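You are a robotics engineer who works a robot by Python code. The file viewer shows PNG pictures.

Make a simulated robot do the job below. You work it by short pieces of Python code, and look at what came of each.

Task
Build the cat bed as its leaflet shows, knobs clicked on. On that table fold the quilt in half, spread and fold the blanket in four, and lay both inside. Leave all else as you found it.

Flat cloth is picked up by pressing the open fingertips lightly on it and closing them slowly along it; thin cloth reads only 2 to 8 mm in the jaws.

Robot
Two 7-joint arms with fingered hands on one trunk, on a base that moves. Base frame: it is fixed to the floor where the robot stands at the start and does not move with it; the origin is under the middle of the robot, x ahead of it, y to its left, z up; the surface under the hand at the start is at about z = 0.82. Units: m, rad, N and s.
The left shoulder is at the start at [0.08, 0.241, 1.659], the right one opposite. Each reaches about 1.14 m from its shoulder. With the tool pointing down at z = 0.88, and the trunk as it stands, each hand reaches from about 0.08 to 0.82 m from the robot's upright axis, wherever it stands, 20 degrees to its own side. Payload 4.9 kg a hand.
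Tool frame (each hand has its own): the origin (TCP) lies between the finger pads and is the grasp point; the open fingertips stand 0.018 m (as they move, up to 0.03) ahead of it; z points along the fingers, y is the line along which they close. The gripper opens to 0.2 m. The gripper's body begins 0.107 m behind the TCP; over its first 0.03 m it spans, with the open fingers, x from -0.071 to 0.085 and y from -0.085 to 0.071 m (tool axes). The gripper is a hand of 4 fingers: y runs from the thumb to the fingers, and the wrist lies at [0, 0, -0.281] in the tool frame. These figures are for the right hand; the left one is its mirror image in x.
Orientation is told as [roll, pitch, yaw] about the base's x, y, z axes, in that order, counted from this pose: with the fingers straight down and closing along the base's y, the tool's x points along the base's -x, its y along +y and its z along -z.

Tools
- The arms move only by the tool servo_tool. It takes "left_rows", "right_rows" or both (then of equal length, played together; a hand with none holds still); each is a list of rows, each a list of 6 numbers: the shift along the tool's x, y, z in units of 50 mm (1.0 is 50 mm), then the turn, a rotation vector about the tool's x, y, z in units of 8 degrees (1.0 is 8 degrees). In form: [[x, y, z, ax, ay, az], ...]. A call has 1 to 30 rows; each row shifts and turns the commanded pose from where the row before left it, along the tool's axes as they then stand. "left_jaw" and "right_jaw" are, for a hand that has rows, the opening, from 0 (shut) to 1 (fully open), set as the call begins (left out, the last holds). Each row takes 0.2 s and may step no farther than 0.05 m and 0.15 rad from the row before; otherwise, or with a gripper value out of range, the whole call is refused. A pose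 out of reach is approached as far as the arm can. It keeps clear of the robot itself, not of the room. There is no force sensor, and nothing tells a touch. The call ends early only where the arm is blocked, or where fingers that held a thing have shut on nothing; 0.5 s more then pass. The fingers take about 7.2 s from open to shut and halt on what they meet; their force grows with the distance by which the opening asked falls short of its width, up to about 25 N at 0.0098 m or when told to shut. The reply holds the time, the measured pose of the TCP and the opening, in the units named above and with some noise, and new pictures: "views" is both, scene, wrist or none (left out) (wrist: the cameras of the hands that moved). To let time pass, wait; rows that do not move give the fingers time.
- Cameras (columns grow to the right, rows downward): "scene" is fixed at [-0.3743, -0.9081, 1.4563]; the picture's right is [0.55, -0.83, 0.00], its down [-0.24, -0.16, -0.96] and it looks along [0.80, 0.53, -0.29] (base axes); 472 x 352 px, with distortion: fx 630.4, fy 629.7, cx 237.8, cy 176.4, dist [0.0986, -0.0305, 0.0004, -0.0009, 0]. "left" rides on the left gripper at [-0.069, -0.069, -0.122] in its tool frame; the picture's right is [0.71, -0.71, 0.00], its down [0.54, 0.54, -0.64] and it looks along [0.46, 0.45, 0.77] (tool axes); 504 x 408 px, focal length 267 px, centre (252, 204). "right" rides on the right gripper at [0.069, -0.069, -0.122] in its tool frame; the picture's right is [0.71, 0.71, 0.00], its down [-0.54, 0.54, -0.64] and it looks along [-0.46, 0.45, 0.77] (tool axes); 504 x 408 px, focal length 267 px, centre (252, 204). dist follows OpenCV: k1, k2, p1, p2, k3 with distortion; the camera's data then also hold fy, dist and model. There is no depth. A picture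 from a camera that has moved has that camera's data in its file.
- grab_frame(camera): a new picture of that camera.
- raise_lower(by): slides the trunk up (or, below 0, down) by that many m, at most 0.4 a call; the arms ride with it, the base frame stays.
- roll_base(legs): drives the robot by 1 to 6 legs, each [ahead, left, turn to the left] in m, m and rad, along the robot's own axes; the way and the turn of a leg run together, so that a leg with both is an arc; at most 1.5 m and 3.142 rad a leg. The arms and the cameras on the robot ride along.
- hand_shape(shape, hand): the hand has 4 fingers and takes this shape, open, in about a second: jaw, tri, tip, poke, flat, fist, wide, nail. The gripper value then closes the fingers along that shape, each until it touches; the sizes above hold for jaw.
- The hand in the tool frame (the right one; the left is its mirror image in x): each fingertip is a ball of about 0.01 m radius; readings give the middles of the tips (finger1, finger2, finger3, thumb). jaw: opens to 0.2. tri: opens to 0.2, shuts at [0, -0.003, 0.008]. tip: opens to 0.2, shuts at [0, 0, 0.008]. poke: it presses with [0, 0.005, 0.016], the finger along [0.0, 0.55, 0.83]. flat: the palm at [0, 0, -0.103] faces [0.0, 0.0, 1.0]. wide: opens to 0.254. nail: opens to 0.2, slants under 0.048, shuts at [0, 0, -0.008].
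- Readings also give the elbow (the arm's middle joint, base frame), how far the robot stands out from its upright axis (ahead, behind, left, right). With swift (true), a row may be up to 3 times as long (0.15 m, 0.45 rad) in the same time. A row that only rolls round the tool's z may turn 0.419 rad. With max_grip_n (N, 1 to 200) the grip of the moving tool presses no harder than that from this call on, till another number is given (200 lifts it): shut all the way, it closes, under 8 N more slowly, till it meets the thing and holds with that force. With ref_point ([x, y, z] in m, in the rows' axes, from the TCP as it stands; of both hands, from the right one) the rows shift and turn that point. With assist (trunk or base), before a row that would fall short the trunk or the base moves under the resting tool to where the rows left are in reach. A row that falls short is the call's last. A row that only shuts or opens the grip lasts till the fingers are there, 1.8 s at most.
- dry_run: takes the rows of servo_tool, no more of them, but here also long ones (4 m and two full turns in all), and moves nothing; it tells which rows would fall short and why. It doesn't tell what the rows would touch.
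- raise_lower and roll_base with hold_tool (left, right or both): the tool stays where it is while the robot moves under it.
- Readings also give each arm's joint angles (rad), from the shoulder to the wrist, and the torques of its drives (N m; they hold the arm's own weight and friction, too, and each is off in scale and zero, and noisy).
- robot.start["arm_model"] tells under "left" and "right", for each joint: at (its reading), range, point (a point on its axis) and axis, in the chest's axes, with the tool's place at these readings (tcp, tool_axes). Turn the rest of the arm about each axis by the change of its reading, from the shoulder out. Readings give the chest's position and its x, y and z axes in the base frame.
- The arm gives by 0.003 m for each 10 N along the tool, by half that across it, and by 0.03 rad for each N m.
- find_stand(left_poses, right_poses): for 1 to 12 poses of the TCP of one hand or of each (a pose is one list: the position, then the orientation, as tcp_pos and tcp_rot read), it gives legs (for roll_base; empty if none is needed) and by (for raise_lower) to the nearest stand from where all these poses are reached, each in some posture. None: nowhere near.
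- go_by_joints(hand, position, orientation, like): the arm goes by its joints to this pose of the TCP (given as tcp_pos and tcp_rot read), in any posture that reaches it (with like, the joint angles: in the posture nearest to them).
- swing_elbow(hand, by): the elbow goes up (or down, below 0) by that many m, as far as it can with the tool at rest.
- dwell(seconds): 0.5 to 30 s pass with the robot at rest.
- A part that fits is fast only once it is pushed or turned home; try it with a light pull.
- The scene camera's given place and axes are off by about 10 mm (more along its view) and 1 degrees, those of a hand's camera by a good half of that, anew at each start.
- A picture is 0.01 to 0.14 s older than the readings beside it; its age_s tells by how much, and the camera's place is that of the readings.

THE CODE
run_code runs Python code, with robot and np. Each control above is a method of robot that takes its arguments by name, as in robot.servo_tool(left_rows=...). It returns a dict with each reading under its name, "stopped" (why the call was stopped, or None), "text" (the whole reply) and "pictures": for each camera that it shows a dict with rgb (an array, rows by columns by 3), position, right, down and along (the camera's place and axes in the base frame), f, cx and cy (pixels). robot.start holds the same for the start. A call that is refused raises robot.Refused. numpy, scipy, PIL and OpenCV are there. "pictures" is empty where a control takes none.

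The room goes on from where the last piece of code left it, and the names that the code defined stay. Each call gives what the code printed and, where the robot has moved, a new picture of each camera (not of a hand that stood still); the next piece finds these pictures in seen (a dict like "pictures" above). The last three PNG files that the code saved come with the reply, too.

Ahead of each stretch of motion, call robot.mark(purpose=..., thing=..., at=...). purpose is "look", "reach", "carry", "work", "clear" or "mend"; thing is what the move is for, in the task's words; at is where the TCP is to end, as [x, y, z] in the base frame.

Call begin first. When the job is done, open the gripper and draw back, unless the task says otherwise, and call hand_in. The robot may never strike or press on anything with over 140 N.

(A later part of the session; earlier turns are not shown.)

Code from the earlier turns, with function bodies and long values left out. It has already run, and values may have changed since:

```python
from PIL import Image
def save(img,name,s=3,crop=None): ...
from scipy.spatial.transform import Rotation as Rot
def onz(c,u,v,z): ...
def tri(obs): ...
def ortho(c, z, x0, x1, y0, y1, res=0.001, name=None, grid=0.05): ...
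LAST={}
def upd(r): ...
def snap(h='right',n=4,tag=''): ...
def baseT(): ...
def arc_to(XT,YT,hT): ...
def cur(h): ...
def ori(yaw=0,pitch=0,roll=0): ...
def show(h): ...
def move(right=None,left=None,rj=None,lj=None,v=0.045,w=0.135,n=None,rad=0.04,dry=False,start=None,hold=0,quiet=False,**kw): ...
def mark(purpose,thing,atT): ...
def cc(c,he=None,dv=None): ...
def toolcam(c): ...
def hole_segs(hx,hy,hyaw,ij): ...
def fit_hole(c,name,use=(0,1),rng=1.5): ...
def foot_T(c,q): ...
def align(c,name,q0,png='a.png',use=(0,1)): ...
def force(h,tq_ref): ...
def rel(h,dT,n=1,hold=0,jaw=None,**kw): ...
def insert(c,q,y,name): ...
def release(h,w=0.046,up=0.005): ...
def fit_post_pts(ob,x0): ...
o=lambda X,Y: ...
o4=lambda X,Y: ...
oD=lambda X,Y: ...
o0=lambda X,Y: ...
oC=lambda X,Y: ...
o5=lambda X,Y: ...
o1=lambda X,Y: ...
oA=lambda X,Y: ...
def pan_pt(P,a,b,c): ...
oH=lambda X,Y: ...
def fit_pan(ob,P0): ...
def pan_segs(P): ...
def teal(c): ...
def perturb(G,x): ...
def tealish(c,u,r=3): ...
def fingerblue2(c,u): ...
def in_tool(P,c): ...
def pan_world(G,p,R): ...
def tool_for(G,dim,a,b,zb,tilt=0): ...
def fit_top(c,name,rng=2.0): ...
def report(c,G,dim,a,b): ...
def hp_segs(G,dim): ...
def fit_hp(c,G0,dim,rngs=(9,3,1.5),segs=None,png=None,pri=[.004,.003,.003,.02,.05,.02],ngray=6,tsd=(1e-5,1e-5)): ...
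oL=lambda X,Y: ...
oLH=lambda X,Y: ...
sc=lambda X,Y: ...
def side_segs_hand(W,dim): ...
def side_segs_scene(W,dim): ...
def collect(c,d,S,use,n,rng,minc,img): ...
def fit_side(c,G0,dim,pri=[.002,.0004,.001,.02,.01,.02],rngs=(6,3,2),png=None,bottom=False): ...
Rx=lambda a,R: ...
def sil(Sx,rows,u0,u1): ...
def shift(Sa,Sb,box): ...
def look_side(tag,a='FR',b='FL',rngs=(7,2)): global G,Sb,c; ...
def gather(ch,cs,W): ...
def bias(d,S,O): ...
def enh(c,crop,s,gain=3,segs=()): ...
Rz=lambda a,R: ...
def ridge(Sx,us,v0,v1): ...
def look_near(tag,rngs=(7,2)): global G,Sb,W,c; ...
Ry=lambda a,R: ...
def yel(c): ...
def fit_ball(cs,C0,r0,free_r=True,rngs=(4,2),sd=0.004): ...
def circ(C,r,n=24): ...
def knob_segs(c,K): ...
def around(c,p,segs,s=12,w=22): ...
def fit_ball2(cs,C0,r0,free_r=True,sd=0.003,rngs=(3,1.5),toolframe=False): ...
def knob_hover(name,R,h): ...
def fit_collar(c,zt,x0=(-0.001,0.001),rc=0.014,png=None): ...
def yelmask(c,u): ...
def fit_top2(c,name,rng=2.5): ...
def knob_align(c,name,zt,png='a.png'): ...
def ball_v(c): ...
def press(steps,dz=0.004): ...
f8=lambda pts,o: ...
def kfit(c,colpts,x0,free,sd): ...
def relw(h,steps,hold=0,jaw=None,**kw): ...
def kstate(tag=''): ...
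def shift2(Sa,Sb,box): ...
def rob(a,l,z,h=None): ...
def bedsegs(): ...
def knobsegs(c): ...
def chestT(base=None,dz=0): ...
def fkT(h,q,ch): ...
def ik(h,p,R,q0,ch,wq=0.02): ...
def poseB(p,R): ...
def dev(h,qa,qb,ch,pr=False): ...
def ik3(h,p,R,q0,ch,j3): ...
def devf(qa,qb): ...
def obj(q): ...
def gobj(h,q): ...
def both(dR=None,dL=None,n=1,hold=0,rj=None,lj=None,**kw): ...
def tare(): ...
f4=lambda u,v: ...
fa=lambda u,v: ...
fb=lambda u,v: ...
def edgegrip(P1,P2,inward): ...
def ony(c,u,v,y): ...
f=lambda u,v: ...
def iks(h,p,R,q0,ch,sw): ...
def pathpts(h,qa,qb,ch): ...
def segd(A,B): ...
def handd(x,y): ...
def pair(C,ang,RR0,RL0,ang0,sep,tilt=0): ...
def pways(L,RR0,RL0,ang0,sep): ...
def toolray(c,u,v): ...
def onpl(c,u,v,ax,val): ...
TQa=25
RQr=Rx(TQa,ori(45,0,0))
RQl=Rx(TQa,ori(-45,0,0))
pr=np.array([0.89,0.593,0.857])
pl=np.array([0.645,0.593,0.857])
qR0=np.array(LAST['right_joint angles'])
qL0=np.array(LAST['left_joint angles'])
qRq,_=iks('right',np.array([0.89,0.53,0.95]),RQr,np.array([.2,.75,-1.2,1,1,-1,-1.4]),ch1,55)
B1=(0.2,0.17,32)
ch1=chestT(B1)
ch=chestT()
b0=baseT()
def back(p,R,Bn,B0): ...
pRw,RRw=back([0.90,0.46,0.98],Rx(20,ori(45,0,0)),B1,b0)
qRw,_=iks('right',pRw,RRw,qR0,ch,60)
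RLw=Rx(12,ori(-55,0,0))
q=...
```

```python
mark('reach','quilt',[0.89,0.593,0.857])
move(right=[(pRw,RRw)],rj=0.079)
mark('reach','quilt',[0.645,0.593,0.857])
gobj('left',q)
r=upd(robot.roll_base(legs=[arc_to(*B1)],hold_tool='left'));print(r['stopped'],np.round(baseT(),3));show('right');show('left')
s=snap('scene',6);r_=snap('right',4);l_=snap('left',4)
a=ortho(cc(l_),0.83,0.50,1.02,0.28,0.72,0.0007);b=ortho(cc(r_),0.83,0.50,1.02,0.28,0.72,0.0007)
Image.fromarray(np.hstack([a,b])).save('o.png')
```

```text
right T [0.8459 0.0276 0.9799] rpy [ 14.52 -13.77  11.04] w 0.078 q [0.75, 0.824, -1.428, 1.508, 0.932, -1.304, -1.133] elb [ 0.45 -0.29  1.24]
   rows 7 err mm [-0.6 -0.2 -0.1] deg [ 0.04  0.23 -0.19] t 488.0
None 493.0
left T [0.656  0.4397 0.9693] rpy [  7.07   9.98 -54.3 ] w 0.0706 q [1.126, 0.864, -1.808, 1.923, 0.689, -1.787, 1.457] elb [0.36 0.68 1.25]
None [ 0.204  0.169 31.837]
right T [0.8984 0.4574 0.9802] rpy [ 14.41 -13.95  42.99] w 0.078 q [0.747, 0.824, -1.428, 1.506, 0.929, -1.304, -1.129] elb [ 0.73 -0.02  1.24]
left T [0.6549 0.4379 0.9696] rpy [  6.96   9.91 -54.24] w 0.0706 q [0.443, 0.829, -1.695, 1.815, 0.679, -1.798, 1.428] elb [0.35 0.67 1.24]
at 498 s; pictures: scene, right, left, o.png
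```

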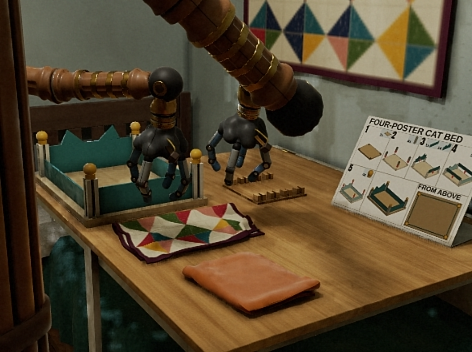

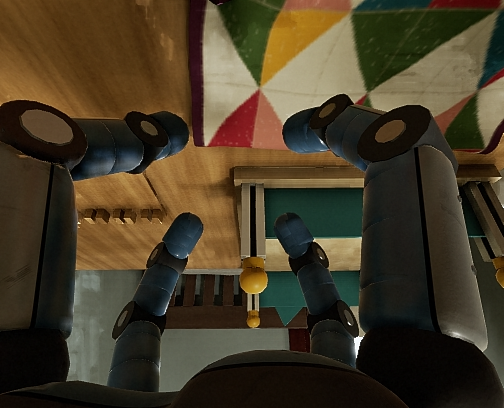

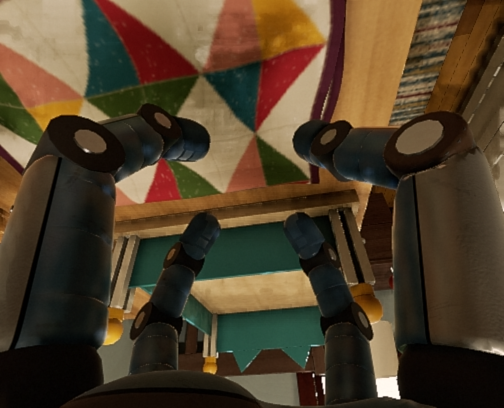

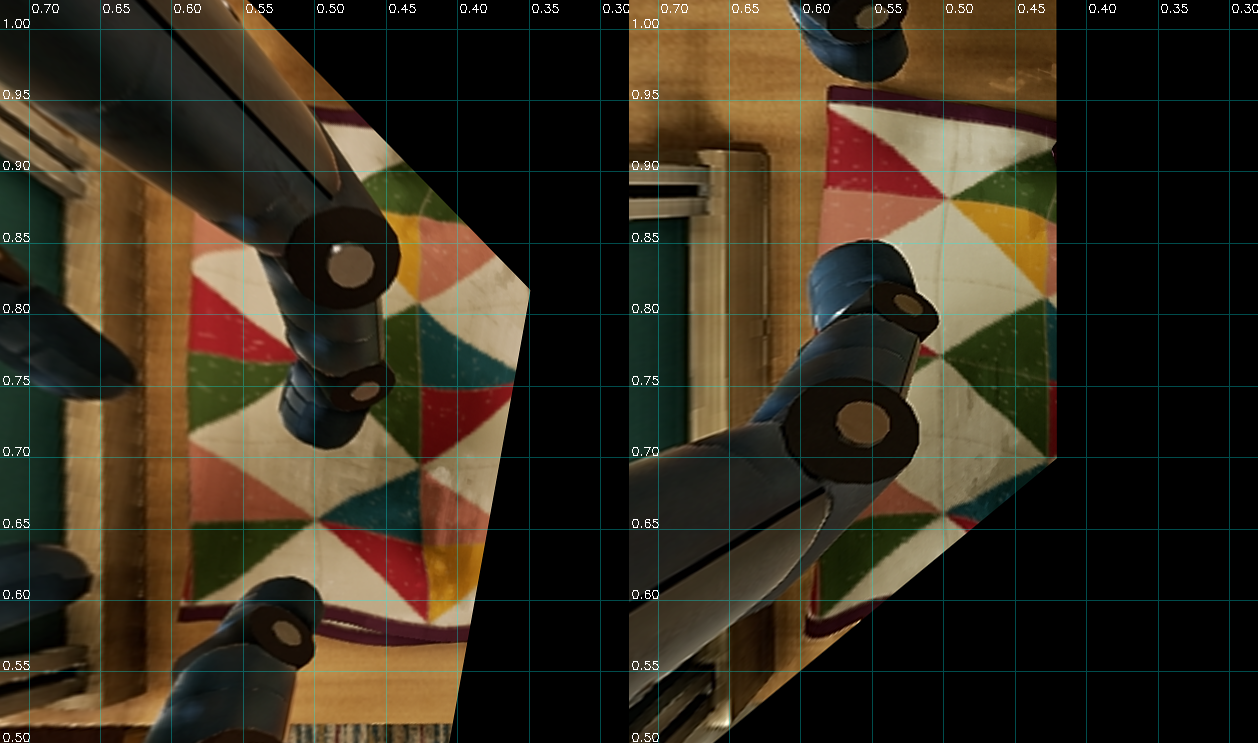

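```python
TQa=20;RQr=Rx(TQa,ori(44,0,0));RQl=Rx(TQa,ori(-45.5,0,0))
sa,ca=np.sin(np.radians(TQa)),np.cos(np.radians(TQa))
def tcpQ(X,Ytip,rd=0.035,zt=0.8363): return np.array([X,Ytip+rd*ca-0.008*sa,zt+rd*sa+0.008*ca])
pr=tcpQ(0.893,0.549);pl=tcpQ(0.647,0.553);print(pr,pl)
wR=[(pr+[0,-0.025,0.06],RQr),(pr+[0,0,0.014],RQr)];wL=[(pl+[0,-0.025,0.06],RQl),(pl+[0,0,0.014],RQl)]
r=move(right=wR,left=wL,dry=True,v=0.03)
if 'every row' in r['text']: move(right=wR,left=wL,rj=0.079,lj=0.079,v=0.03)
s=snap('scene',4);save(s['rgb'],'s.png',4,(60,110,300,290))
```

```text
[0.893      0.57915308 0.85578825] [0.647      0.58315308 0.85578825]
8 rows: every row is in reach
left fingertips at the last pose, as now bent (base frame): [[0.843, 0.244, 0.851], [0.867, 0.298, 0.873], [0.809, 0.324, 0.873], [0.785, 0.269, 0.851]]
right fingertips at the last pose, as now bent (base frame): [[1.004, 0.166, 0.851], [1.031, 0.226, 0.875], [1.095, 0.198, 0.873], [1.068, 0.138, 0.851]]
right T [0.8927 0.5802 0.8708] rpy [ 14.79 -13.76  42.15] w 0.078 q [0.307, 0.841, -1.312, 0.955, 0.981, -1.016, -1.203] elb [0.71 0.13 1.25]
   rows 8 err mm [-0.3  1.   1. ] deg [ 0.1   0.07 -0.05] t 501.0
left T [0.6465 0.5847 0.869 ] rpy [ 14.13  14.04 -43.76] w 0.0784 q [0.627, 0.82, -1.848, 1.609, 0.513, -1.597, 1.407] elb [0.3  0.7  1.23]
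   rows 8 err mm [-0.5  1.5 -0.7] deg [-0.19  0.06  0.01] t 501.0
at 501 s; pictures: scene, right, left, s.png
```

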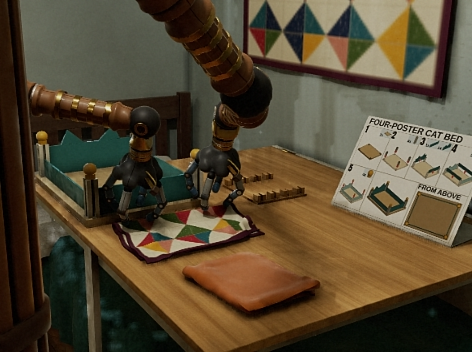

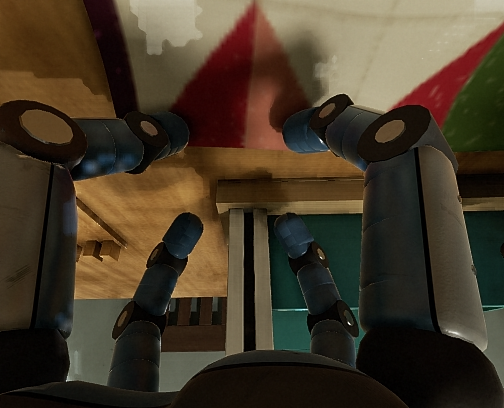

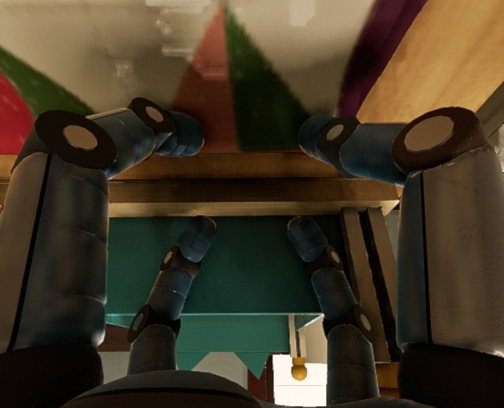

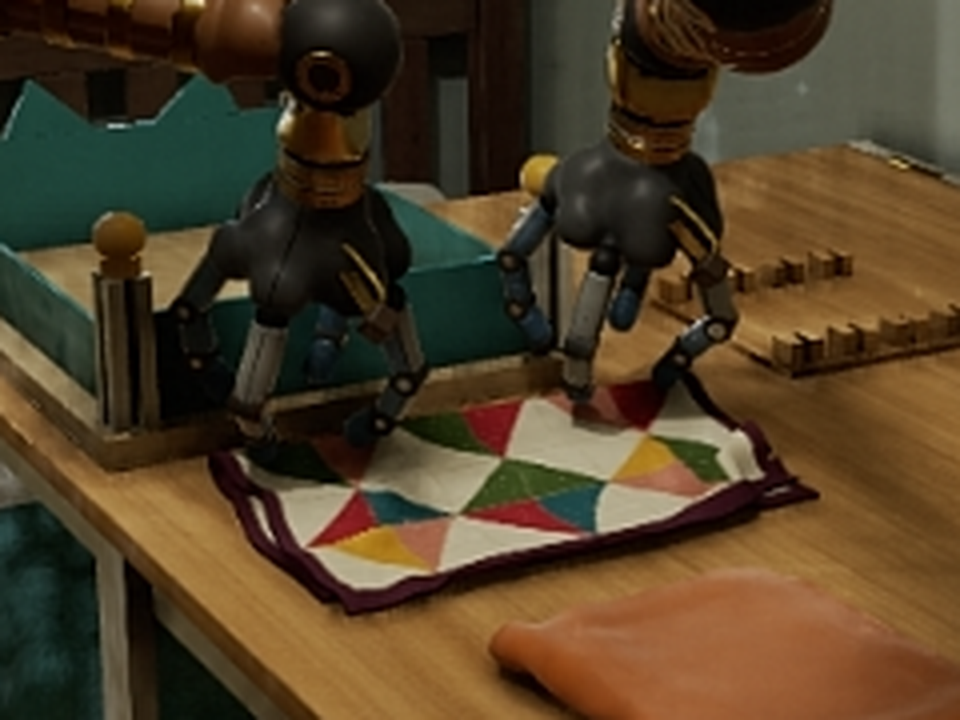

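```python
r2=snap('right',4);l2=snap('left',4)
for c,uv in((l_,(250,188)),(l2,(250,153)),(r_,(250,147)),(r2,(240,148))):
    d=cc(c);print(d['position'].round(3),[onz(d,*uv,z).round(4).tolist() for z in(0.83,0.84,0.85)])
# pattern points for the height of the top layer
print(tri([(cc(r_),260,87),(cc(r2),254,2)]))
S=cc(s);print(tri([(S,60+213/4,110+457/4),(cc(l_),318,183)]),tri([(S,60+672/4,110+373/4),(cc(r_),194,146)]))
```

```text
[0.638 0.318 1.069] [[0.6768, 0.5866, 0.83], [0.6752, 0.5753, 0.84], [0.6736, 0.5641, 0.85]]
[0.646 0.452 0.951] [[0.6474, 0.591, 0.83], [0.6472, 0.5795, 0.84], [0.6471, 0.5679, 0.85]]
[0.89  0.324 1.061] [[0.8901, 0.5832, 0.83], [0.8901, 0.572, 0.84], [0.8902, 0.5607, 0.85]]
[0.884 0.446 0.952] [[0.8911, 0.5843, 0.83], [0.8904, 0.573, 0.84], [0.8898, 0.5616, 0.85]]
(array([0.88050017, 0.5025566 , 0.82100225]), [0.0008, 0.0008])
(array([0.58977238, 0.58161485, 0.83892682]), [0.0029, 0.0029]) (array([0.95994129, 0.58485282, 0.82921125]), [0.0026, 0.0026])
at 501 s; pictures: none, as the robot has not moved
```

```python
tare()
dR=pr+[0,-0.002,0.003]-cur('right')[0];dL=pl+[0,-0.001,0.003]-cur('left')[0]
both(dR,dL,n=2)
both([0,0,-0.003],[0,0,-0.003],n=1)
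both([0,0,-0.002],[0,0,-0.002],n=1);
```

```text
right [0.8932 0.5766 0.859 ] w 0.0784 F [-1.   0.4  2.7] tipz [0.008  0.0073 0.0093 0.0077]
left [0.6465 0.5813 0.8591] w 0.0784 F [ 0.4 -0.7 -0.4] tipz [0.0086 0.008  0.0078 0.0083]
right [0.8935 0.5767 0.8569] w 0.0788 F [-1.3  1.7  1.1] tipz [0.008  0.0073 0.0093 0.0077]
left [0.647  0.5815 0.8565] w 0.0784 F [-1.7 -0.7  4.4] tipz [0.0086 0.008  0.0078 0.0083]
right [0.8935 0.5769 0.8554] w 0.0784 F [0.5 1.7 5.6] tipz [0.008  0.0073 0.0093 0.0077]
left [0.6472 0.5812 0.8555] w 0.0792 F [-1.7 -0.8  5.7] tipz [0.0086 0.008  0.0078 0.0083]
at 503 s; pictures: scene, right, left
```

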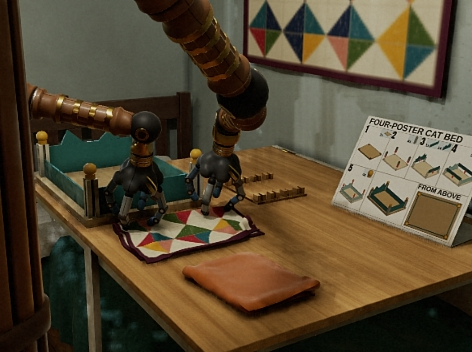

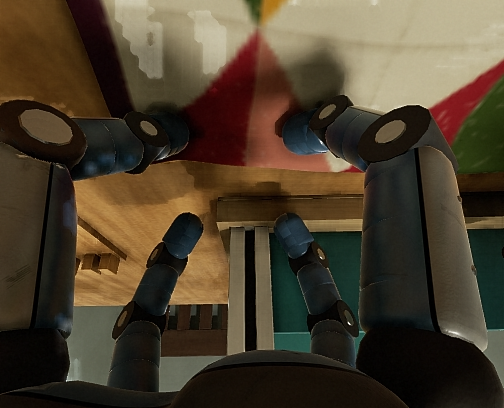

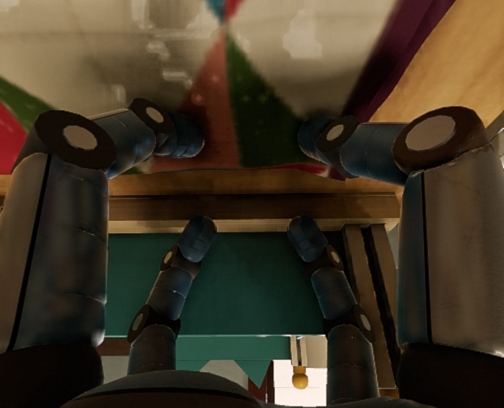

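```python
mark('work','quilt',pr+[-0.023,-0.024,-0.009])
both([-0.0138,-0.013,-0.0054],[0.0138,-0.013,-0.0054],n=7,rj=0.04,lj=0.04)
s=snap('scene',4);save(s['rgb'],'s.png',4,(60,110,300,290))
```

```text
right [0.8797 0.5643 0.8486] w 0.0331 F [1.5 1.9 0.2] tipz [0.0042 0.0047 0.0046 0.005 ]
left [0.6609 0.5692 0.849 ] w 0.0339 F [ 0.7 -0.5 -0. ] tipz [0.0056 0.0059 0.0045 0.0058]
at 505 s; pictures: scene, right, left, s.png
```

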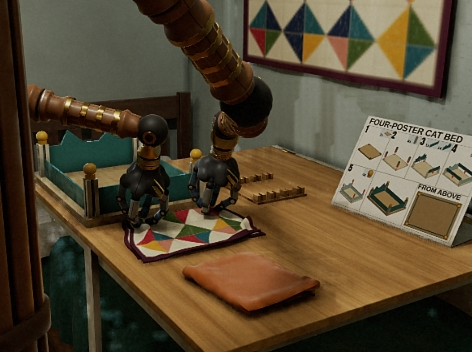

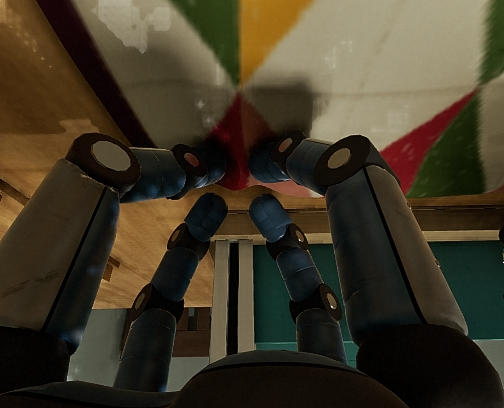

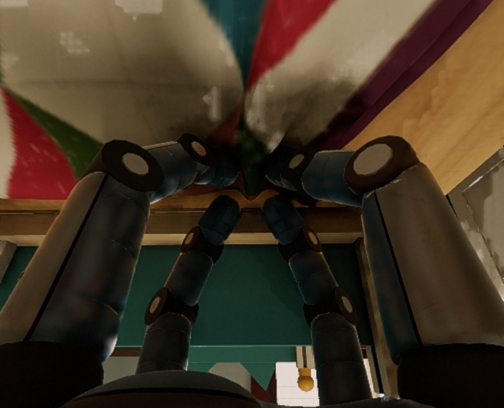

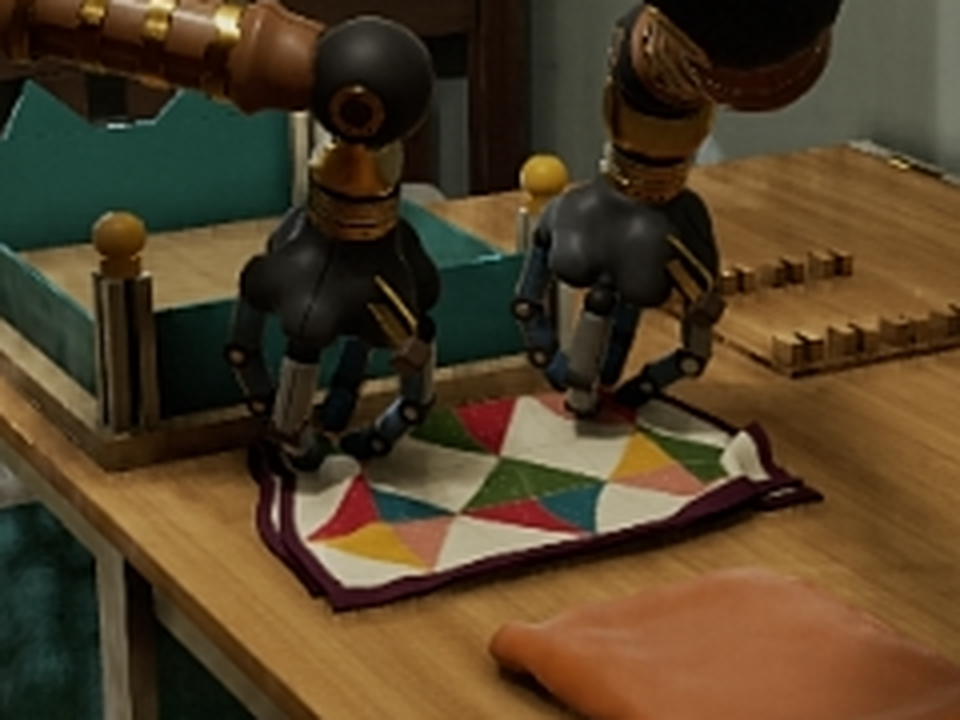

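```python
both([0,0,-0.0028],[0,0,-0.0028],n=1)
both([-0.007,-0.006,-0.0015],[0.007,-0.006,-0.0015],n=4,hold=3,rj=0,lj=0)
print(LAST['right_fingertips'],LAST['left_fingertips'])
s=snap('scene',4);save(s['rgb'],'s.png',4,(60,110,300,290))
```

```text
right [0.88   0.5634 0.8478] w 0.0316 F [0.7 1.7 5.8] tipz [0.0065 0.0071 0.0076 0.0059]
left [0.6606 0.5687 0.8475] w 0.0339 F [-1.4  0.5  5.5] tipz [0.0059 0.0068 0.0066 0.0056]
right [0.8729 0.5581 0.8459] w 0.0269 F [3.9 4.5 3.1] tipz [0.0017 0.0009 0.0011 0.0043]
left [0.668  0.5628 0.8449] w 0.0277 F [-0.7 -0.6  1.1] tipz [0.0022 0.0018 0.0023 0.0047]
[[0.0136, 0.0009, 0.0017], [0.0028, 0.0119, 0.0009], [-0.0093, -0.0025, 0.0011], [-0.0003, -0.0152, 0.0043]] [[-0.0116, 0.0023, 0.0022], [-0.0018, 0.0123, 0.0018], [0.0113, -0.0016, 0.0023], [-0.0003, -0.0148, 0.0047]]
at 508 s; pictures: scene, right, left, s.png
```

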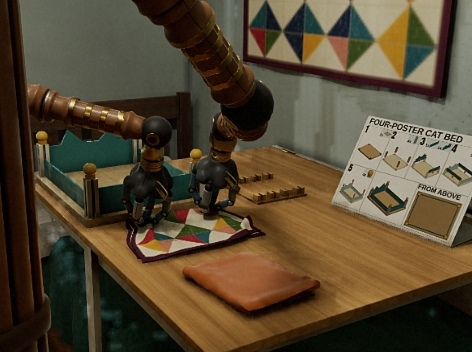

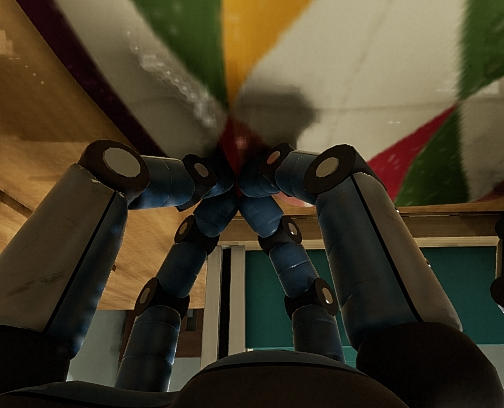

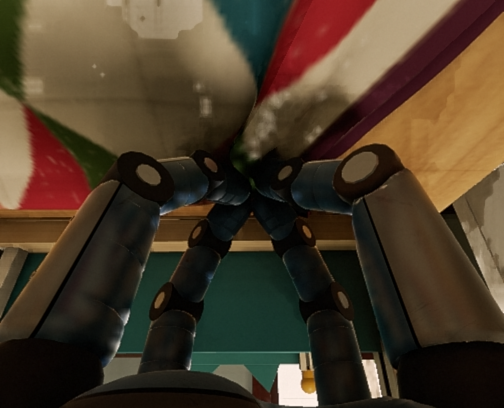

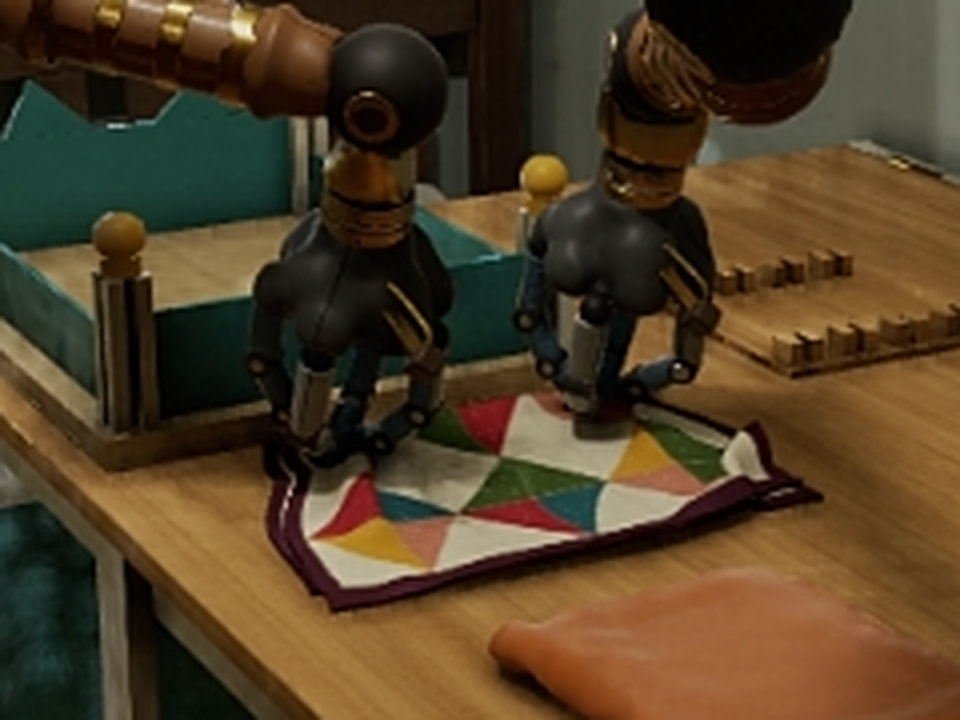

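```python
pR,_=cur('right');pL,_=cur('left');SQ=np.linalg.norm((pL-pR)[:2]);angQ=np.degrees(np.arctan2(*(pL-pR)[1::-1]));print(SQ,angQ)
RQr0=ori(44,0,0);RQl0=ori(-45.5,0,0);CQ=(pR+pL)/2
# tilt>0 in pair() points the tools to the right of the right->left line, here +Y
L=[([CQ[0],CQ[1]-0.008,0.885],angQ,17),([CQ[0],CQ[1]-0.025,0.95],angQ,8)]
wR,wL=pways(L,RQr0,RQl0,angQ,SQ);print(wR[0][1][:,2],wR[0][0],wL[0][0])
r=move(right=wR,left=wL,dry=True,v=0.018)
if 'every row' in r['text'] and wR[0][1][1,2]>0:
    mark('carry','quilt',[0.82,0.78,0.875]);move(right=wR,left=wL,v=0.018)
s=snap('scene',4);save(s['rgb'],'s.png',4,(60,100,300,280))
```

```text
0.20504179661716254 178.6845171825069
[ 0.00671212  0.29229465 -0.95630476] [0.87294166 0.55008792 0.885     ] [0.66795391 0.55479516 0.885     ]
8 rows: every row is in reach
left fingertips at the last pose, as now bent (base frame): [[0.832, 0.22, 0.948], [0.838, 0.233, 0.949], [0.82, 0.24, 0.948], [0.812, 0.225, 0.944]]
right fingertips at the last pose, as now bent (base frame): [[0.998, 0.141, 0.945], [1.004, 0.155, 0.948], [1.02, 0.146, 0.948], [1.017, 0.131, 0.942]]
right T [0.8725 0.533  0.9475] rpy [ 5.41 -5.76 43.89] w 0.0238 q [0.396, 0.909, -1.374, 1.225, 0.911, -1.372, -1.005] elb [0.74 0.1  1.27]
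   rows 8 err mm [-0.4 -0.  -2.5] deg [-0.11 -0.22  0.14] t 510.1
left T [0.6677 0.5374 0.9493] rpy [  6.14   5.79 -45.42] w 0.0254 q [0.625, 0.834, -1.686, 1.742, 0.7, -1.676, 1.358] elb [0.3  0.7  1.24]
   rows 8 err mm [-0.2 -0.4 -0.7] deg [ 0.43 -0.11 -0.23] t 510.1
at 510 s; pictures: scene, right, left, s.png
```

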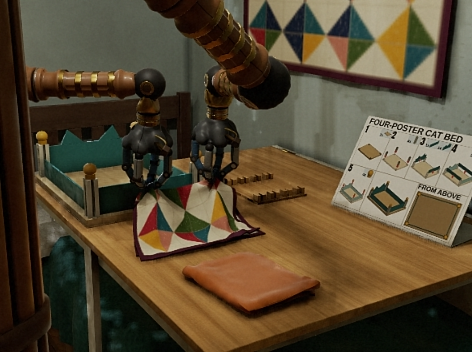

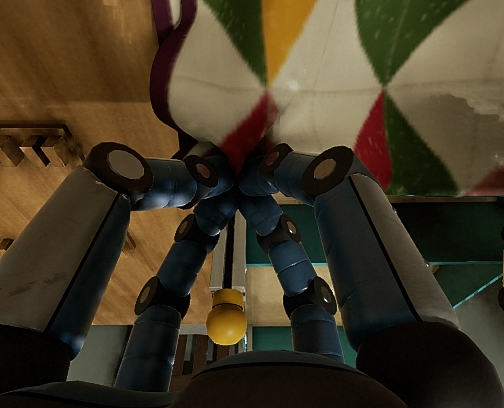

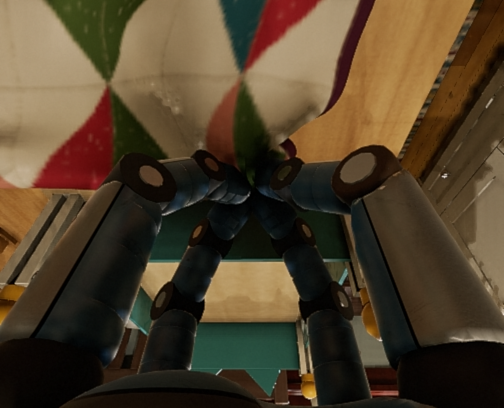

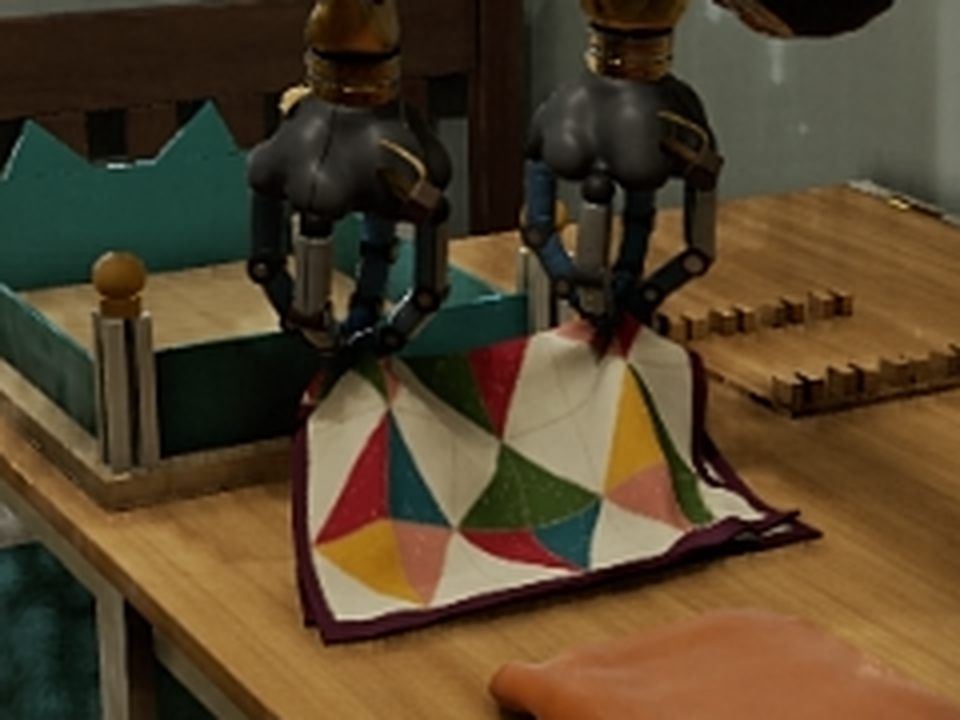

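```python
SQ2=SQ+0.008
L=[([CQ[0],0.505,1.01],angQ,0),([CQ[0],0.49,1.08],angQ,-6)]
wR,wL=pways(L,RQr0,RQl0,angQ,SQ2)
r=move(right=wR,left=wL,dry=True,v=0.022)
if 'every row' in r['text']:
    move(right=wR,left=wL,v=0.022)
    r=upd(robot.raise_lower(by=0.2));print(r['stopped'],r['t']);show('right');show('left')
s=snap('scene',4);save(s['rgb'],'s.png',4,(60,0,300,240))
```

```text
9 rows: every row is in reach
left fingertips at the last pose, as now bent (base frame): [[0.811, 0.18, 1.079], [0.816, 0.194, 1.077], [0.798, 0.2, 1.077], [0.79, 0.185, 1.078]]
right fingertips at the last pose, as now bent (base frame): [[0.985, 0.098, 1.078], [0.991, 0.11, 1.078], [1.007, 0.102, 1.078], [1.002, 0.088, 1.076]]
right T [0.8777 0.488  1.0804] rpy [-4.3   4.36 43.83] w 0.0215 q [0.386, 1.091, -1.358, 1.34, 1.04, -1.754, -0.902] elb [0.78 0.11 1.35]
   rows 9 err mm [0.7 0.5 0.4] deg [-0.12  0.02 -0.01] t 512.7
left T [0.6646 0.4936 1.0803] rpy [ -4.38  -4.36 -45.06] w 0.0254 q [0.635, 0.922, -1.506, 1.915, 1.051, -1.759, 1.421] elb [0.31 0.73 1.28]
   rows 9 err mm [0.6 1.2 0.3] deg [-0.18 -0.08  0.28] t 512.7
None 516.1
right T [0.8781 0.4878 1.2795] rpy [-4.26  4.37 43.87] w 0.0215 q [0.387, 1.091, -1.36, 1.342, 1.04, -1.752, -0.902] elb [0.78 0.11 1.54]
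left T [0.6647 0.4935 1.2801] rpy [ -4.39  -4.35 -45.07] w 0.025 q [0.637, 0.92, -1.508, 1.915, 1.051, -1.759, 1.422] elb [0.31 0.73 1.48]
at 517 s; pictures: scene, right, left, s.png
```

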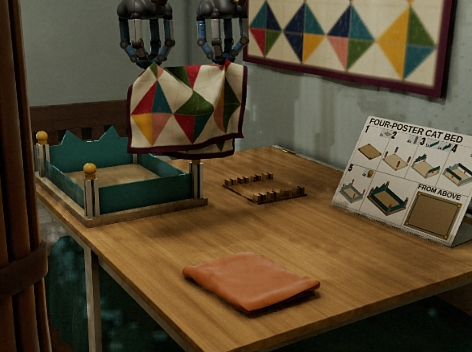

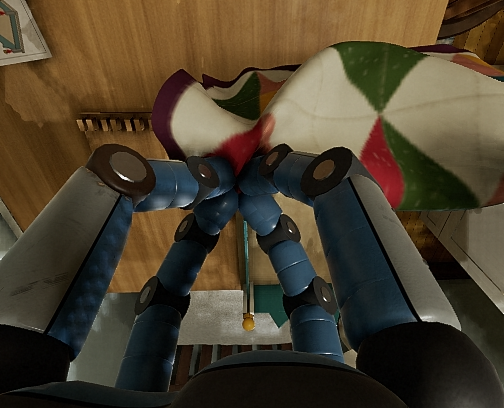

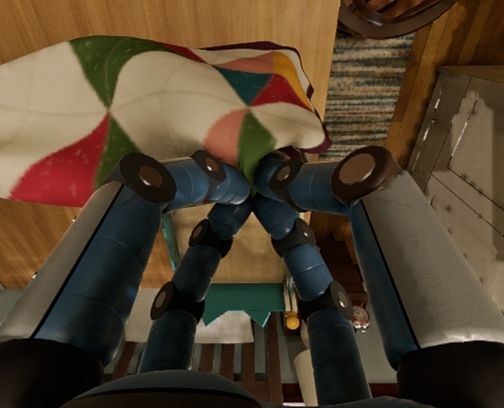

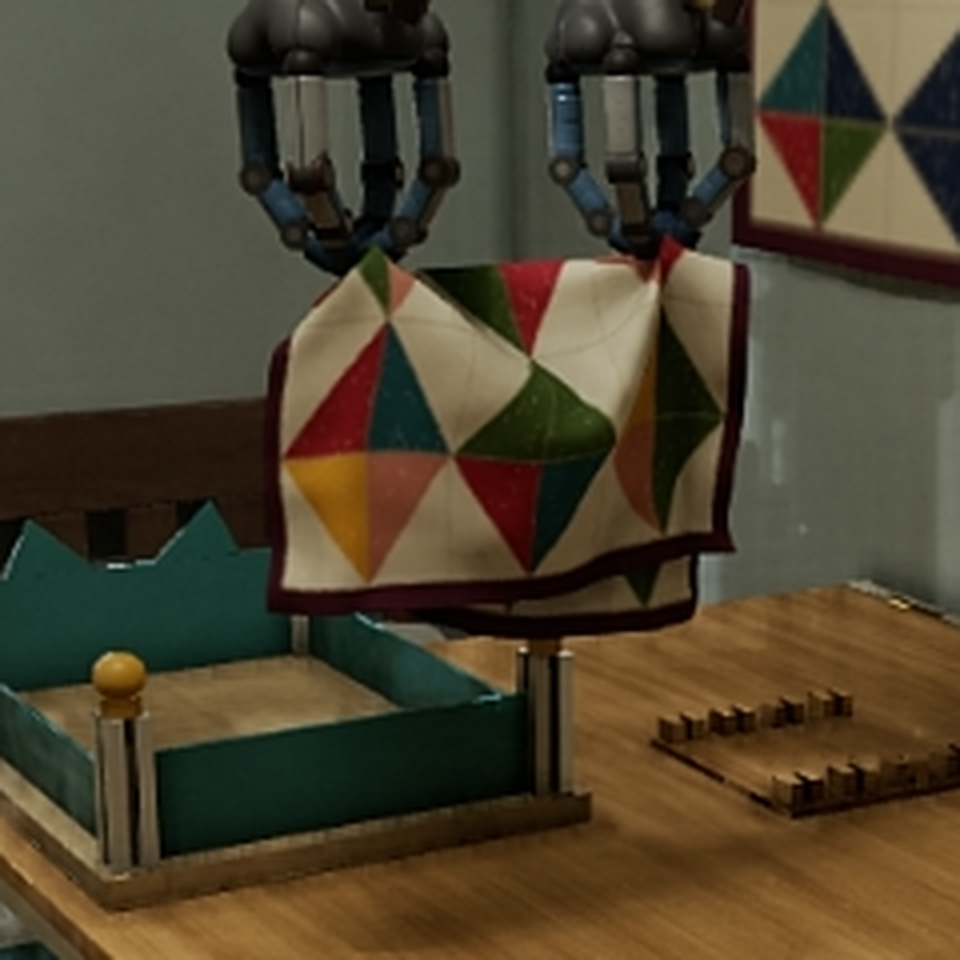

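```python
r_=snap('right',4);l_=snap('left',4);S,R_,L_=cc(s),cc(r_),cc(l_)
im=np.hstack([np.asarray(l_['rgb'])[0:220,130:400],np.asarray(r_['rgb'])[0:220,120:390]]);save(im,'h.png',3)
print('far top',tri([(S,60+735/4-.4,550/4-.4),(R_,182,69)]))
print('far low',tri([(S,60+695/4-.4,612/4-.4),(R_,203,75)]))
print('near top',tri([(S,60+269/4-.4,609/4-.4),(L_,297,50)]))
for y in(0.45,0.48,0.51):print(y,[ony(S,60+u/4,v/4,y).round(3).tolist() for u,v in((269,609),(400,613),(550,637),(695,612),(735,550),(530,594))])
```

```text
far top (array([0.93697422, 0.45198135, 1.0686454 ]), [0.011, 0.011])
far low (array([0.91816562, 0.46688388, 1.02321772]), [0.0139, 0.0139])
near top (array([0.59908518, 0.43968986, 1.06985349]), [0.0156, 0.0156])
0.45 [[0.588, 0.45, 1.07], [0.675, 0.45, 1.056], [0.781, 0.45, 1.026], [0.893, 0.45, 1.029], [0.924, 0.45, 1.068], [0.767, 0.45, 1.057]]
0.48 [[0.6, 0.48, 1.062], [0.688, 0.48, 1.047], [0.797, 0.48, 1.017], [0.911, 0.48, 1.019], [0.943, 0.48, 1.06], [0.783, 0.48, 1.048]]
0.51 [[0.612, 0.51, 1.053], [0.702, 0.51, 1.039], [0.813, 0.51, 1.007], [0.93, 0.51, 1.01], [0.962, 0.51, 1.051], [0.798, 0.51, 1.039]]
at 517 s; pictures: h.png
```

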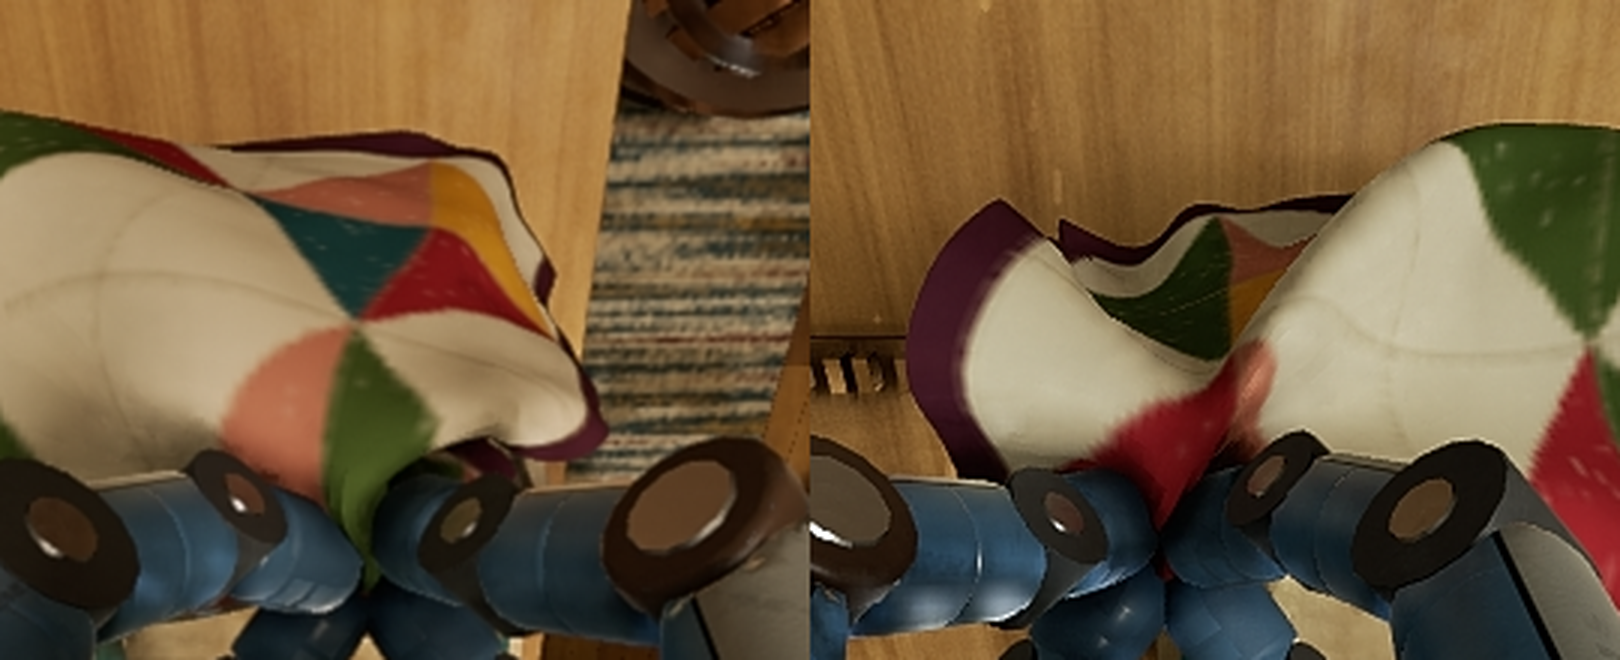

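```python
b=baseT();hh=np.radians(b[2]);Cg=np.array([b[0]+0.58*np.cos(hh),b[1]+0.58*np.sin(hh),1.295]);C1=(cur('right')[0]+cur('left')[0])/2
L=[(C1+(Cg-C1)*t,angQ+(90+b[2]-angQ)*t,-6+6*t) for t in np.linspace(0.2,1,5)]
wR,wL=pways(L,RQr0,RQl0,angQ,SQ2)
r=move(right=wR,left=wL,dry=True,v=0.025,w=0.09)
if 'every row' in r['text']:
    mark('carry','quilt',[0.81,0.78,0.875]);move(right=wR,left=wL,v=0.025,w=0.09);print(LAST['stands out'])
    r=upd(robot.roll_base(legs=[arc_to(0.205,0.885,0)]));print(r['stopped'],r['t'],np.round(baseT(),3));show('right');show('left')
s=snap('scene',4);save(s['rgb'],'s.png',4,(0,0,240,240))
r_=snap('right',4);l_=snap('left',4)
```

```text
13 rows: every row is in reach
left fingertips at the last pose, as now bent (base frame): [[0.806, 0.255, 1.293], [0.82, 0.259, 1.292], [0.815, 0.277, 1.292], [0.799, 0.275, 1.291]]
right fingertips at the last pose, as now bent (base frame): [[0.832, 0.065, 1.291], [0.846, 0.067, 1.293], [0.848, 0.049, 1.294], [0.834, 0.045, 1.29]]
right T [0.7531 0.3844 1.2952] rpy [  0.11   0.19 -12.88] w 0.0207 q [0.742, 1.065, -1.606, 1.969, 1.087, -1.73, 0.405] elb [ 0.79 -0.03  1.53]
   rows 13 err mm [0.2 0.3 0.2] deg [ 0.15  0.16 -0.03] t 521.1
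left T [0.6402 0.5649 1.2954] rpy [  -0.35   -0.34 -102.32] w 0.0238 q [0.738, 1.122, -1.644, 1.962, 1.134, -1.677, 0.445] elb [0.29 0.79 1.55]
   rows 13 err mm [-0.3 -0.2  0.4] deg [-0.26  0.42  0.02] t 521.1
[0.66, 0.3, 0.56, 0.56]
None 526.2 [0.191 0.889 0.611]
right T [0.7795 0.7896 1.2955] rpy [  0.08   0.15 -44.06] w 0.0203 q [0.749, 1.065, -1.607, 1.977, 1.086, -1.731, 0.408] elb [0.59 0.42 1.53]
left T [0.7762 1.0015 1.2951] rpy [   0.11   -0.28 -133.47] w 0.023 q [0.745, 1.121, -1.646, 1.976, 1.127, -1.676, 0.454] elb [0.59 1.38 1.55]
at 529 s; pictures: scene, right, left, s.png
```

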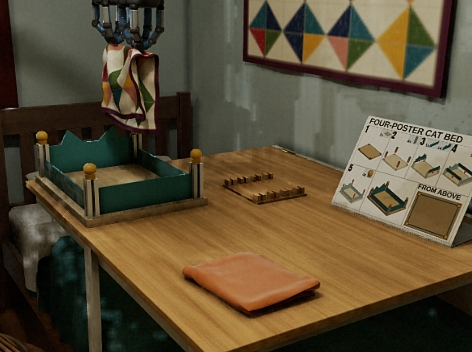

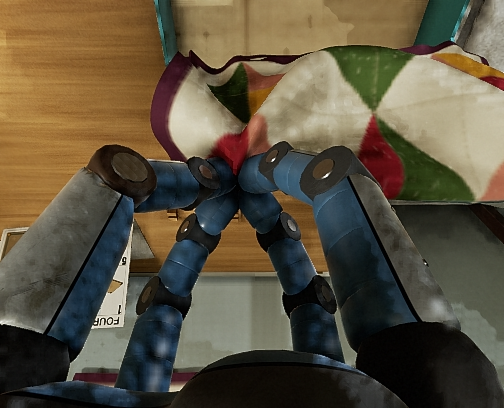

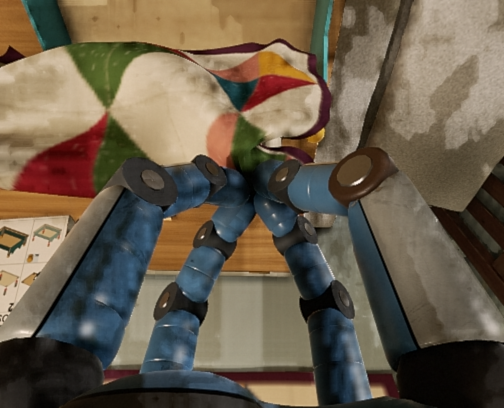

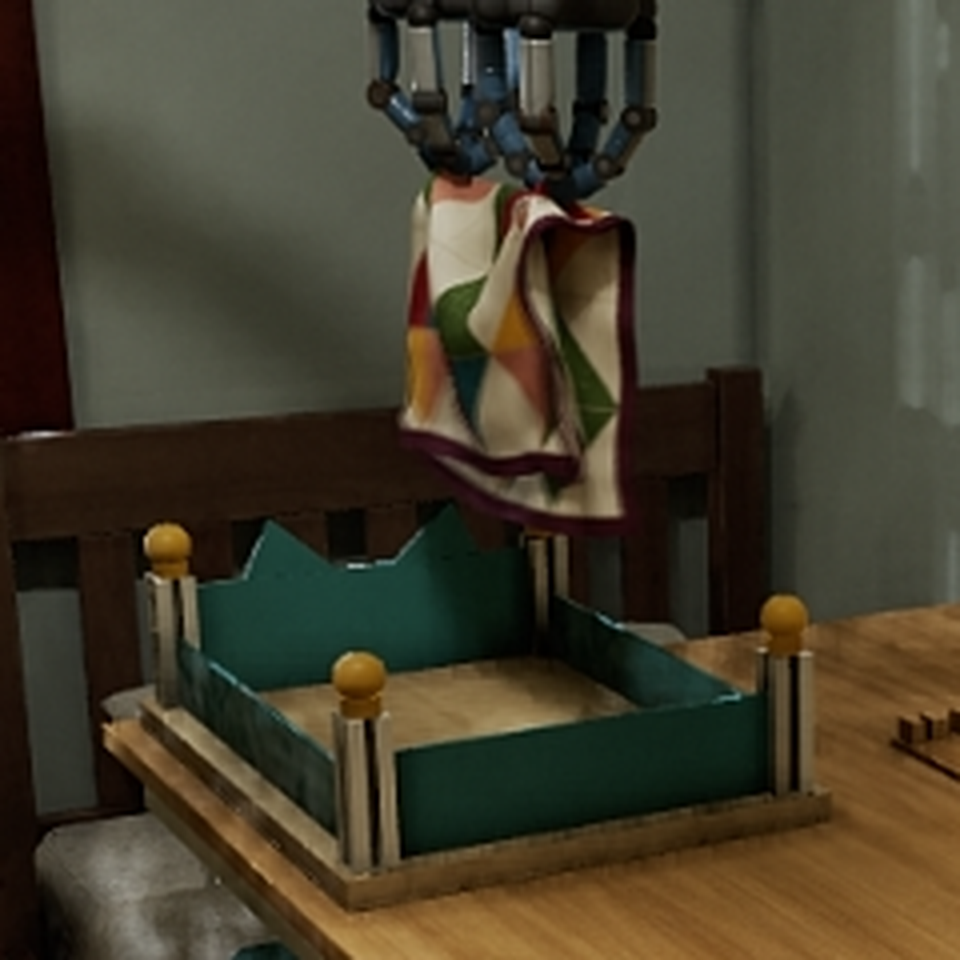

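```python
S,R_,L_=cc(s),cc(r_),cc(l_)
print('right top',tri([(S,578/4-.4,477/4-.4),(R_,190,52)]))
print('left top',tri([(S,401/4-.4,437/4-.4),(L_,283,40)]))
print('right low',[ony(S,628/4-.4,530/4-.4,y).round(3).tolist() for y in(0.72,0.75)])
a=ortho(L_,0.92,0.5,0.95,0.6,1.18,0.001);b=ortho(R_,0.92,0.5,0.95,0.6,1.18,0.001)
Image.fromarray(np.hstack([a,b])).save('o.png')
A=90.5
La=[([0.70,0.882,1.24],A,2),([0.60,0.881,1.165],A,3),([0.575,0.88,1.12],A,4)]
Lb=[([0.63,0.88,1.075],A,10),([0.70,0.881,1.01],A,17),([0.765,0.881,0.94],A,22),([0.81,0.882,0.882],A,25)]
wR,wL=pways(La+Lb,RQr0,RQl0,angQ,SQ2)
r=move(right=wR,left=wL,dry=True,v=0.03)
```

```text
right top (array([0.75038007, 0.72971955, 1.08372646]), [0.005, 0.005])
left top (array([0.73137885, 1.03491503, 1.06346995]), [0.001, 0.001])
right low [[0.79, 0.72, 1.043], [0.803, 0.75, 1.035]]
22 rows: every row is in reach
left fingertips at the last pose, as now bent (base frame): [[1.127, 0.579, 0.879], [1.14, 0.577, 0.884], [1.143, 0.595, 0.881], [1.131, 0.599, 0.874]]
right fingertips at the last pose, as now bent (base frame): [[1.047, 0.403, 0.873], [1.057, 0.398, 0.882], [1.051, 0.383, 0.882], [1.04, 0.385, 0.874]]
at 530 s; pictures: scene, o.png
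```

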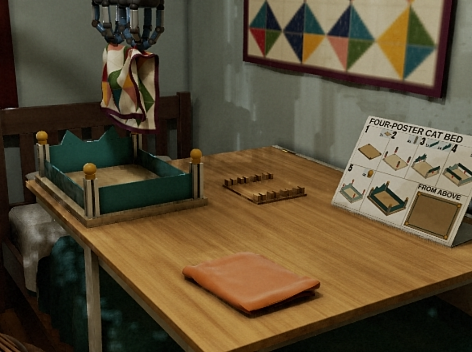

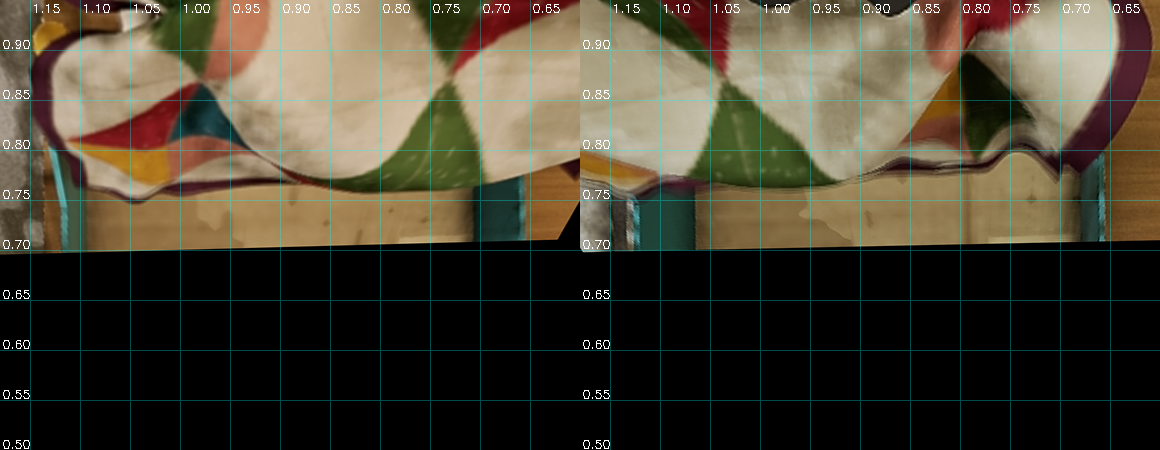

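```python
Yq=0.888
La=[([0.70,0.892,1.24],A,2),([0.605,Yq,1.165],A,3),([0.578,Yq,1.115],A,4),([0.60,Yq,1.085],A,7)]
wR,wL=pways(La,RQr0,RQl0,angQ,SQ2)
r=move(right=wR,left=wL,dry=True,v=0.022,rad=0.02)
if 'every row' in r['text']: move(right=wR,left=wL,v=0.022,rad=0.02)
s=snap('scene',4);save(s['rgb'],'s.png',5,(10,60,220,240))
```

```text
16 rows: every row is in reach
left fingertips at the last pose, as now bent (base frame): [[0.936, 0.668, 1.083], [0.95, 0.666, 1.083], [0.952, 0.684, 1.083], [0.938, 0.688, 1.08]]
right fingertips at the last pose, as now bent (base frame): [[0.854, 0.493, 1.078], [0.866, 0.487, 1.083], [0.86, 0.472, 1.083], [0.848, 0.475, 1.079]]
right T [0.6008 0.7803 1.0849] rpy [  4.89  -4.9  -44.47] w 0.0203 q [1.052, 0.874, -2.29, 2.112, 0.497, -1.445, 0.611] elb [0.47 0.38 1.44]
   rows 16 err mm [-0.1 -1.2 -0.1] deg [ 0.01  0.08 -0.08] t 534.2
left T [0.5988 0.9931 1.0847] rpy [   5.11    4.85 -133.48] w 0.023 q [0.967, 0.908, -2.281, 2.1, 0.522, -1.422, 0.696] elb [0.48 1.39 1.45]
   rows 16 err mm [-0.3 -1.4 -0.3] deg [-0.07 -0.04 -0.01] t 534.2
at 535 s; pictures: scene, right, left, s.png
```

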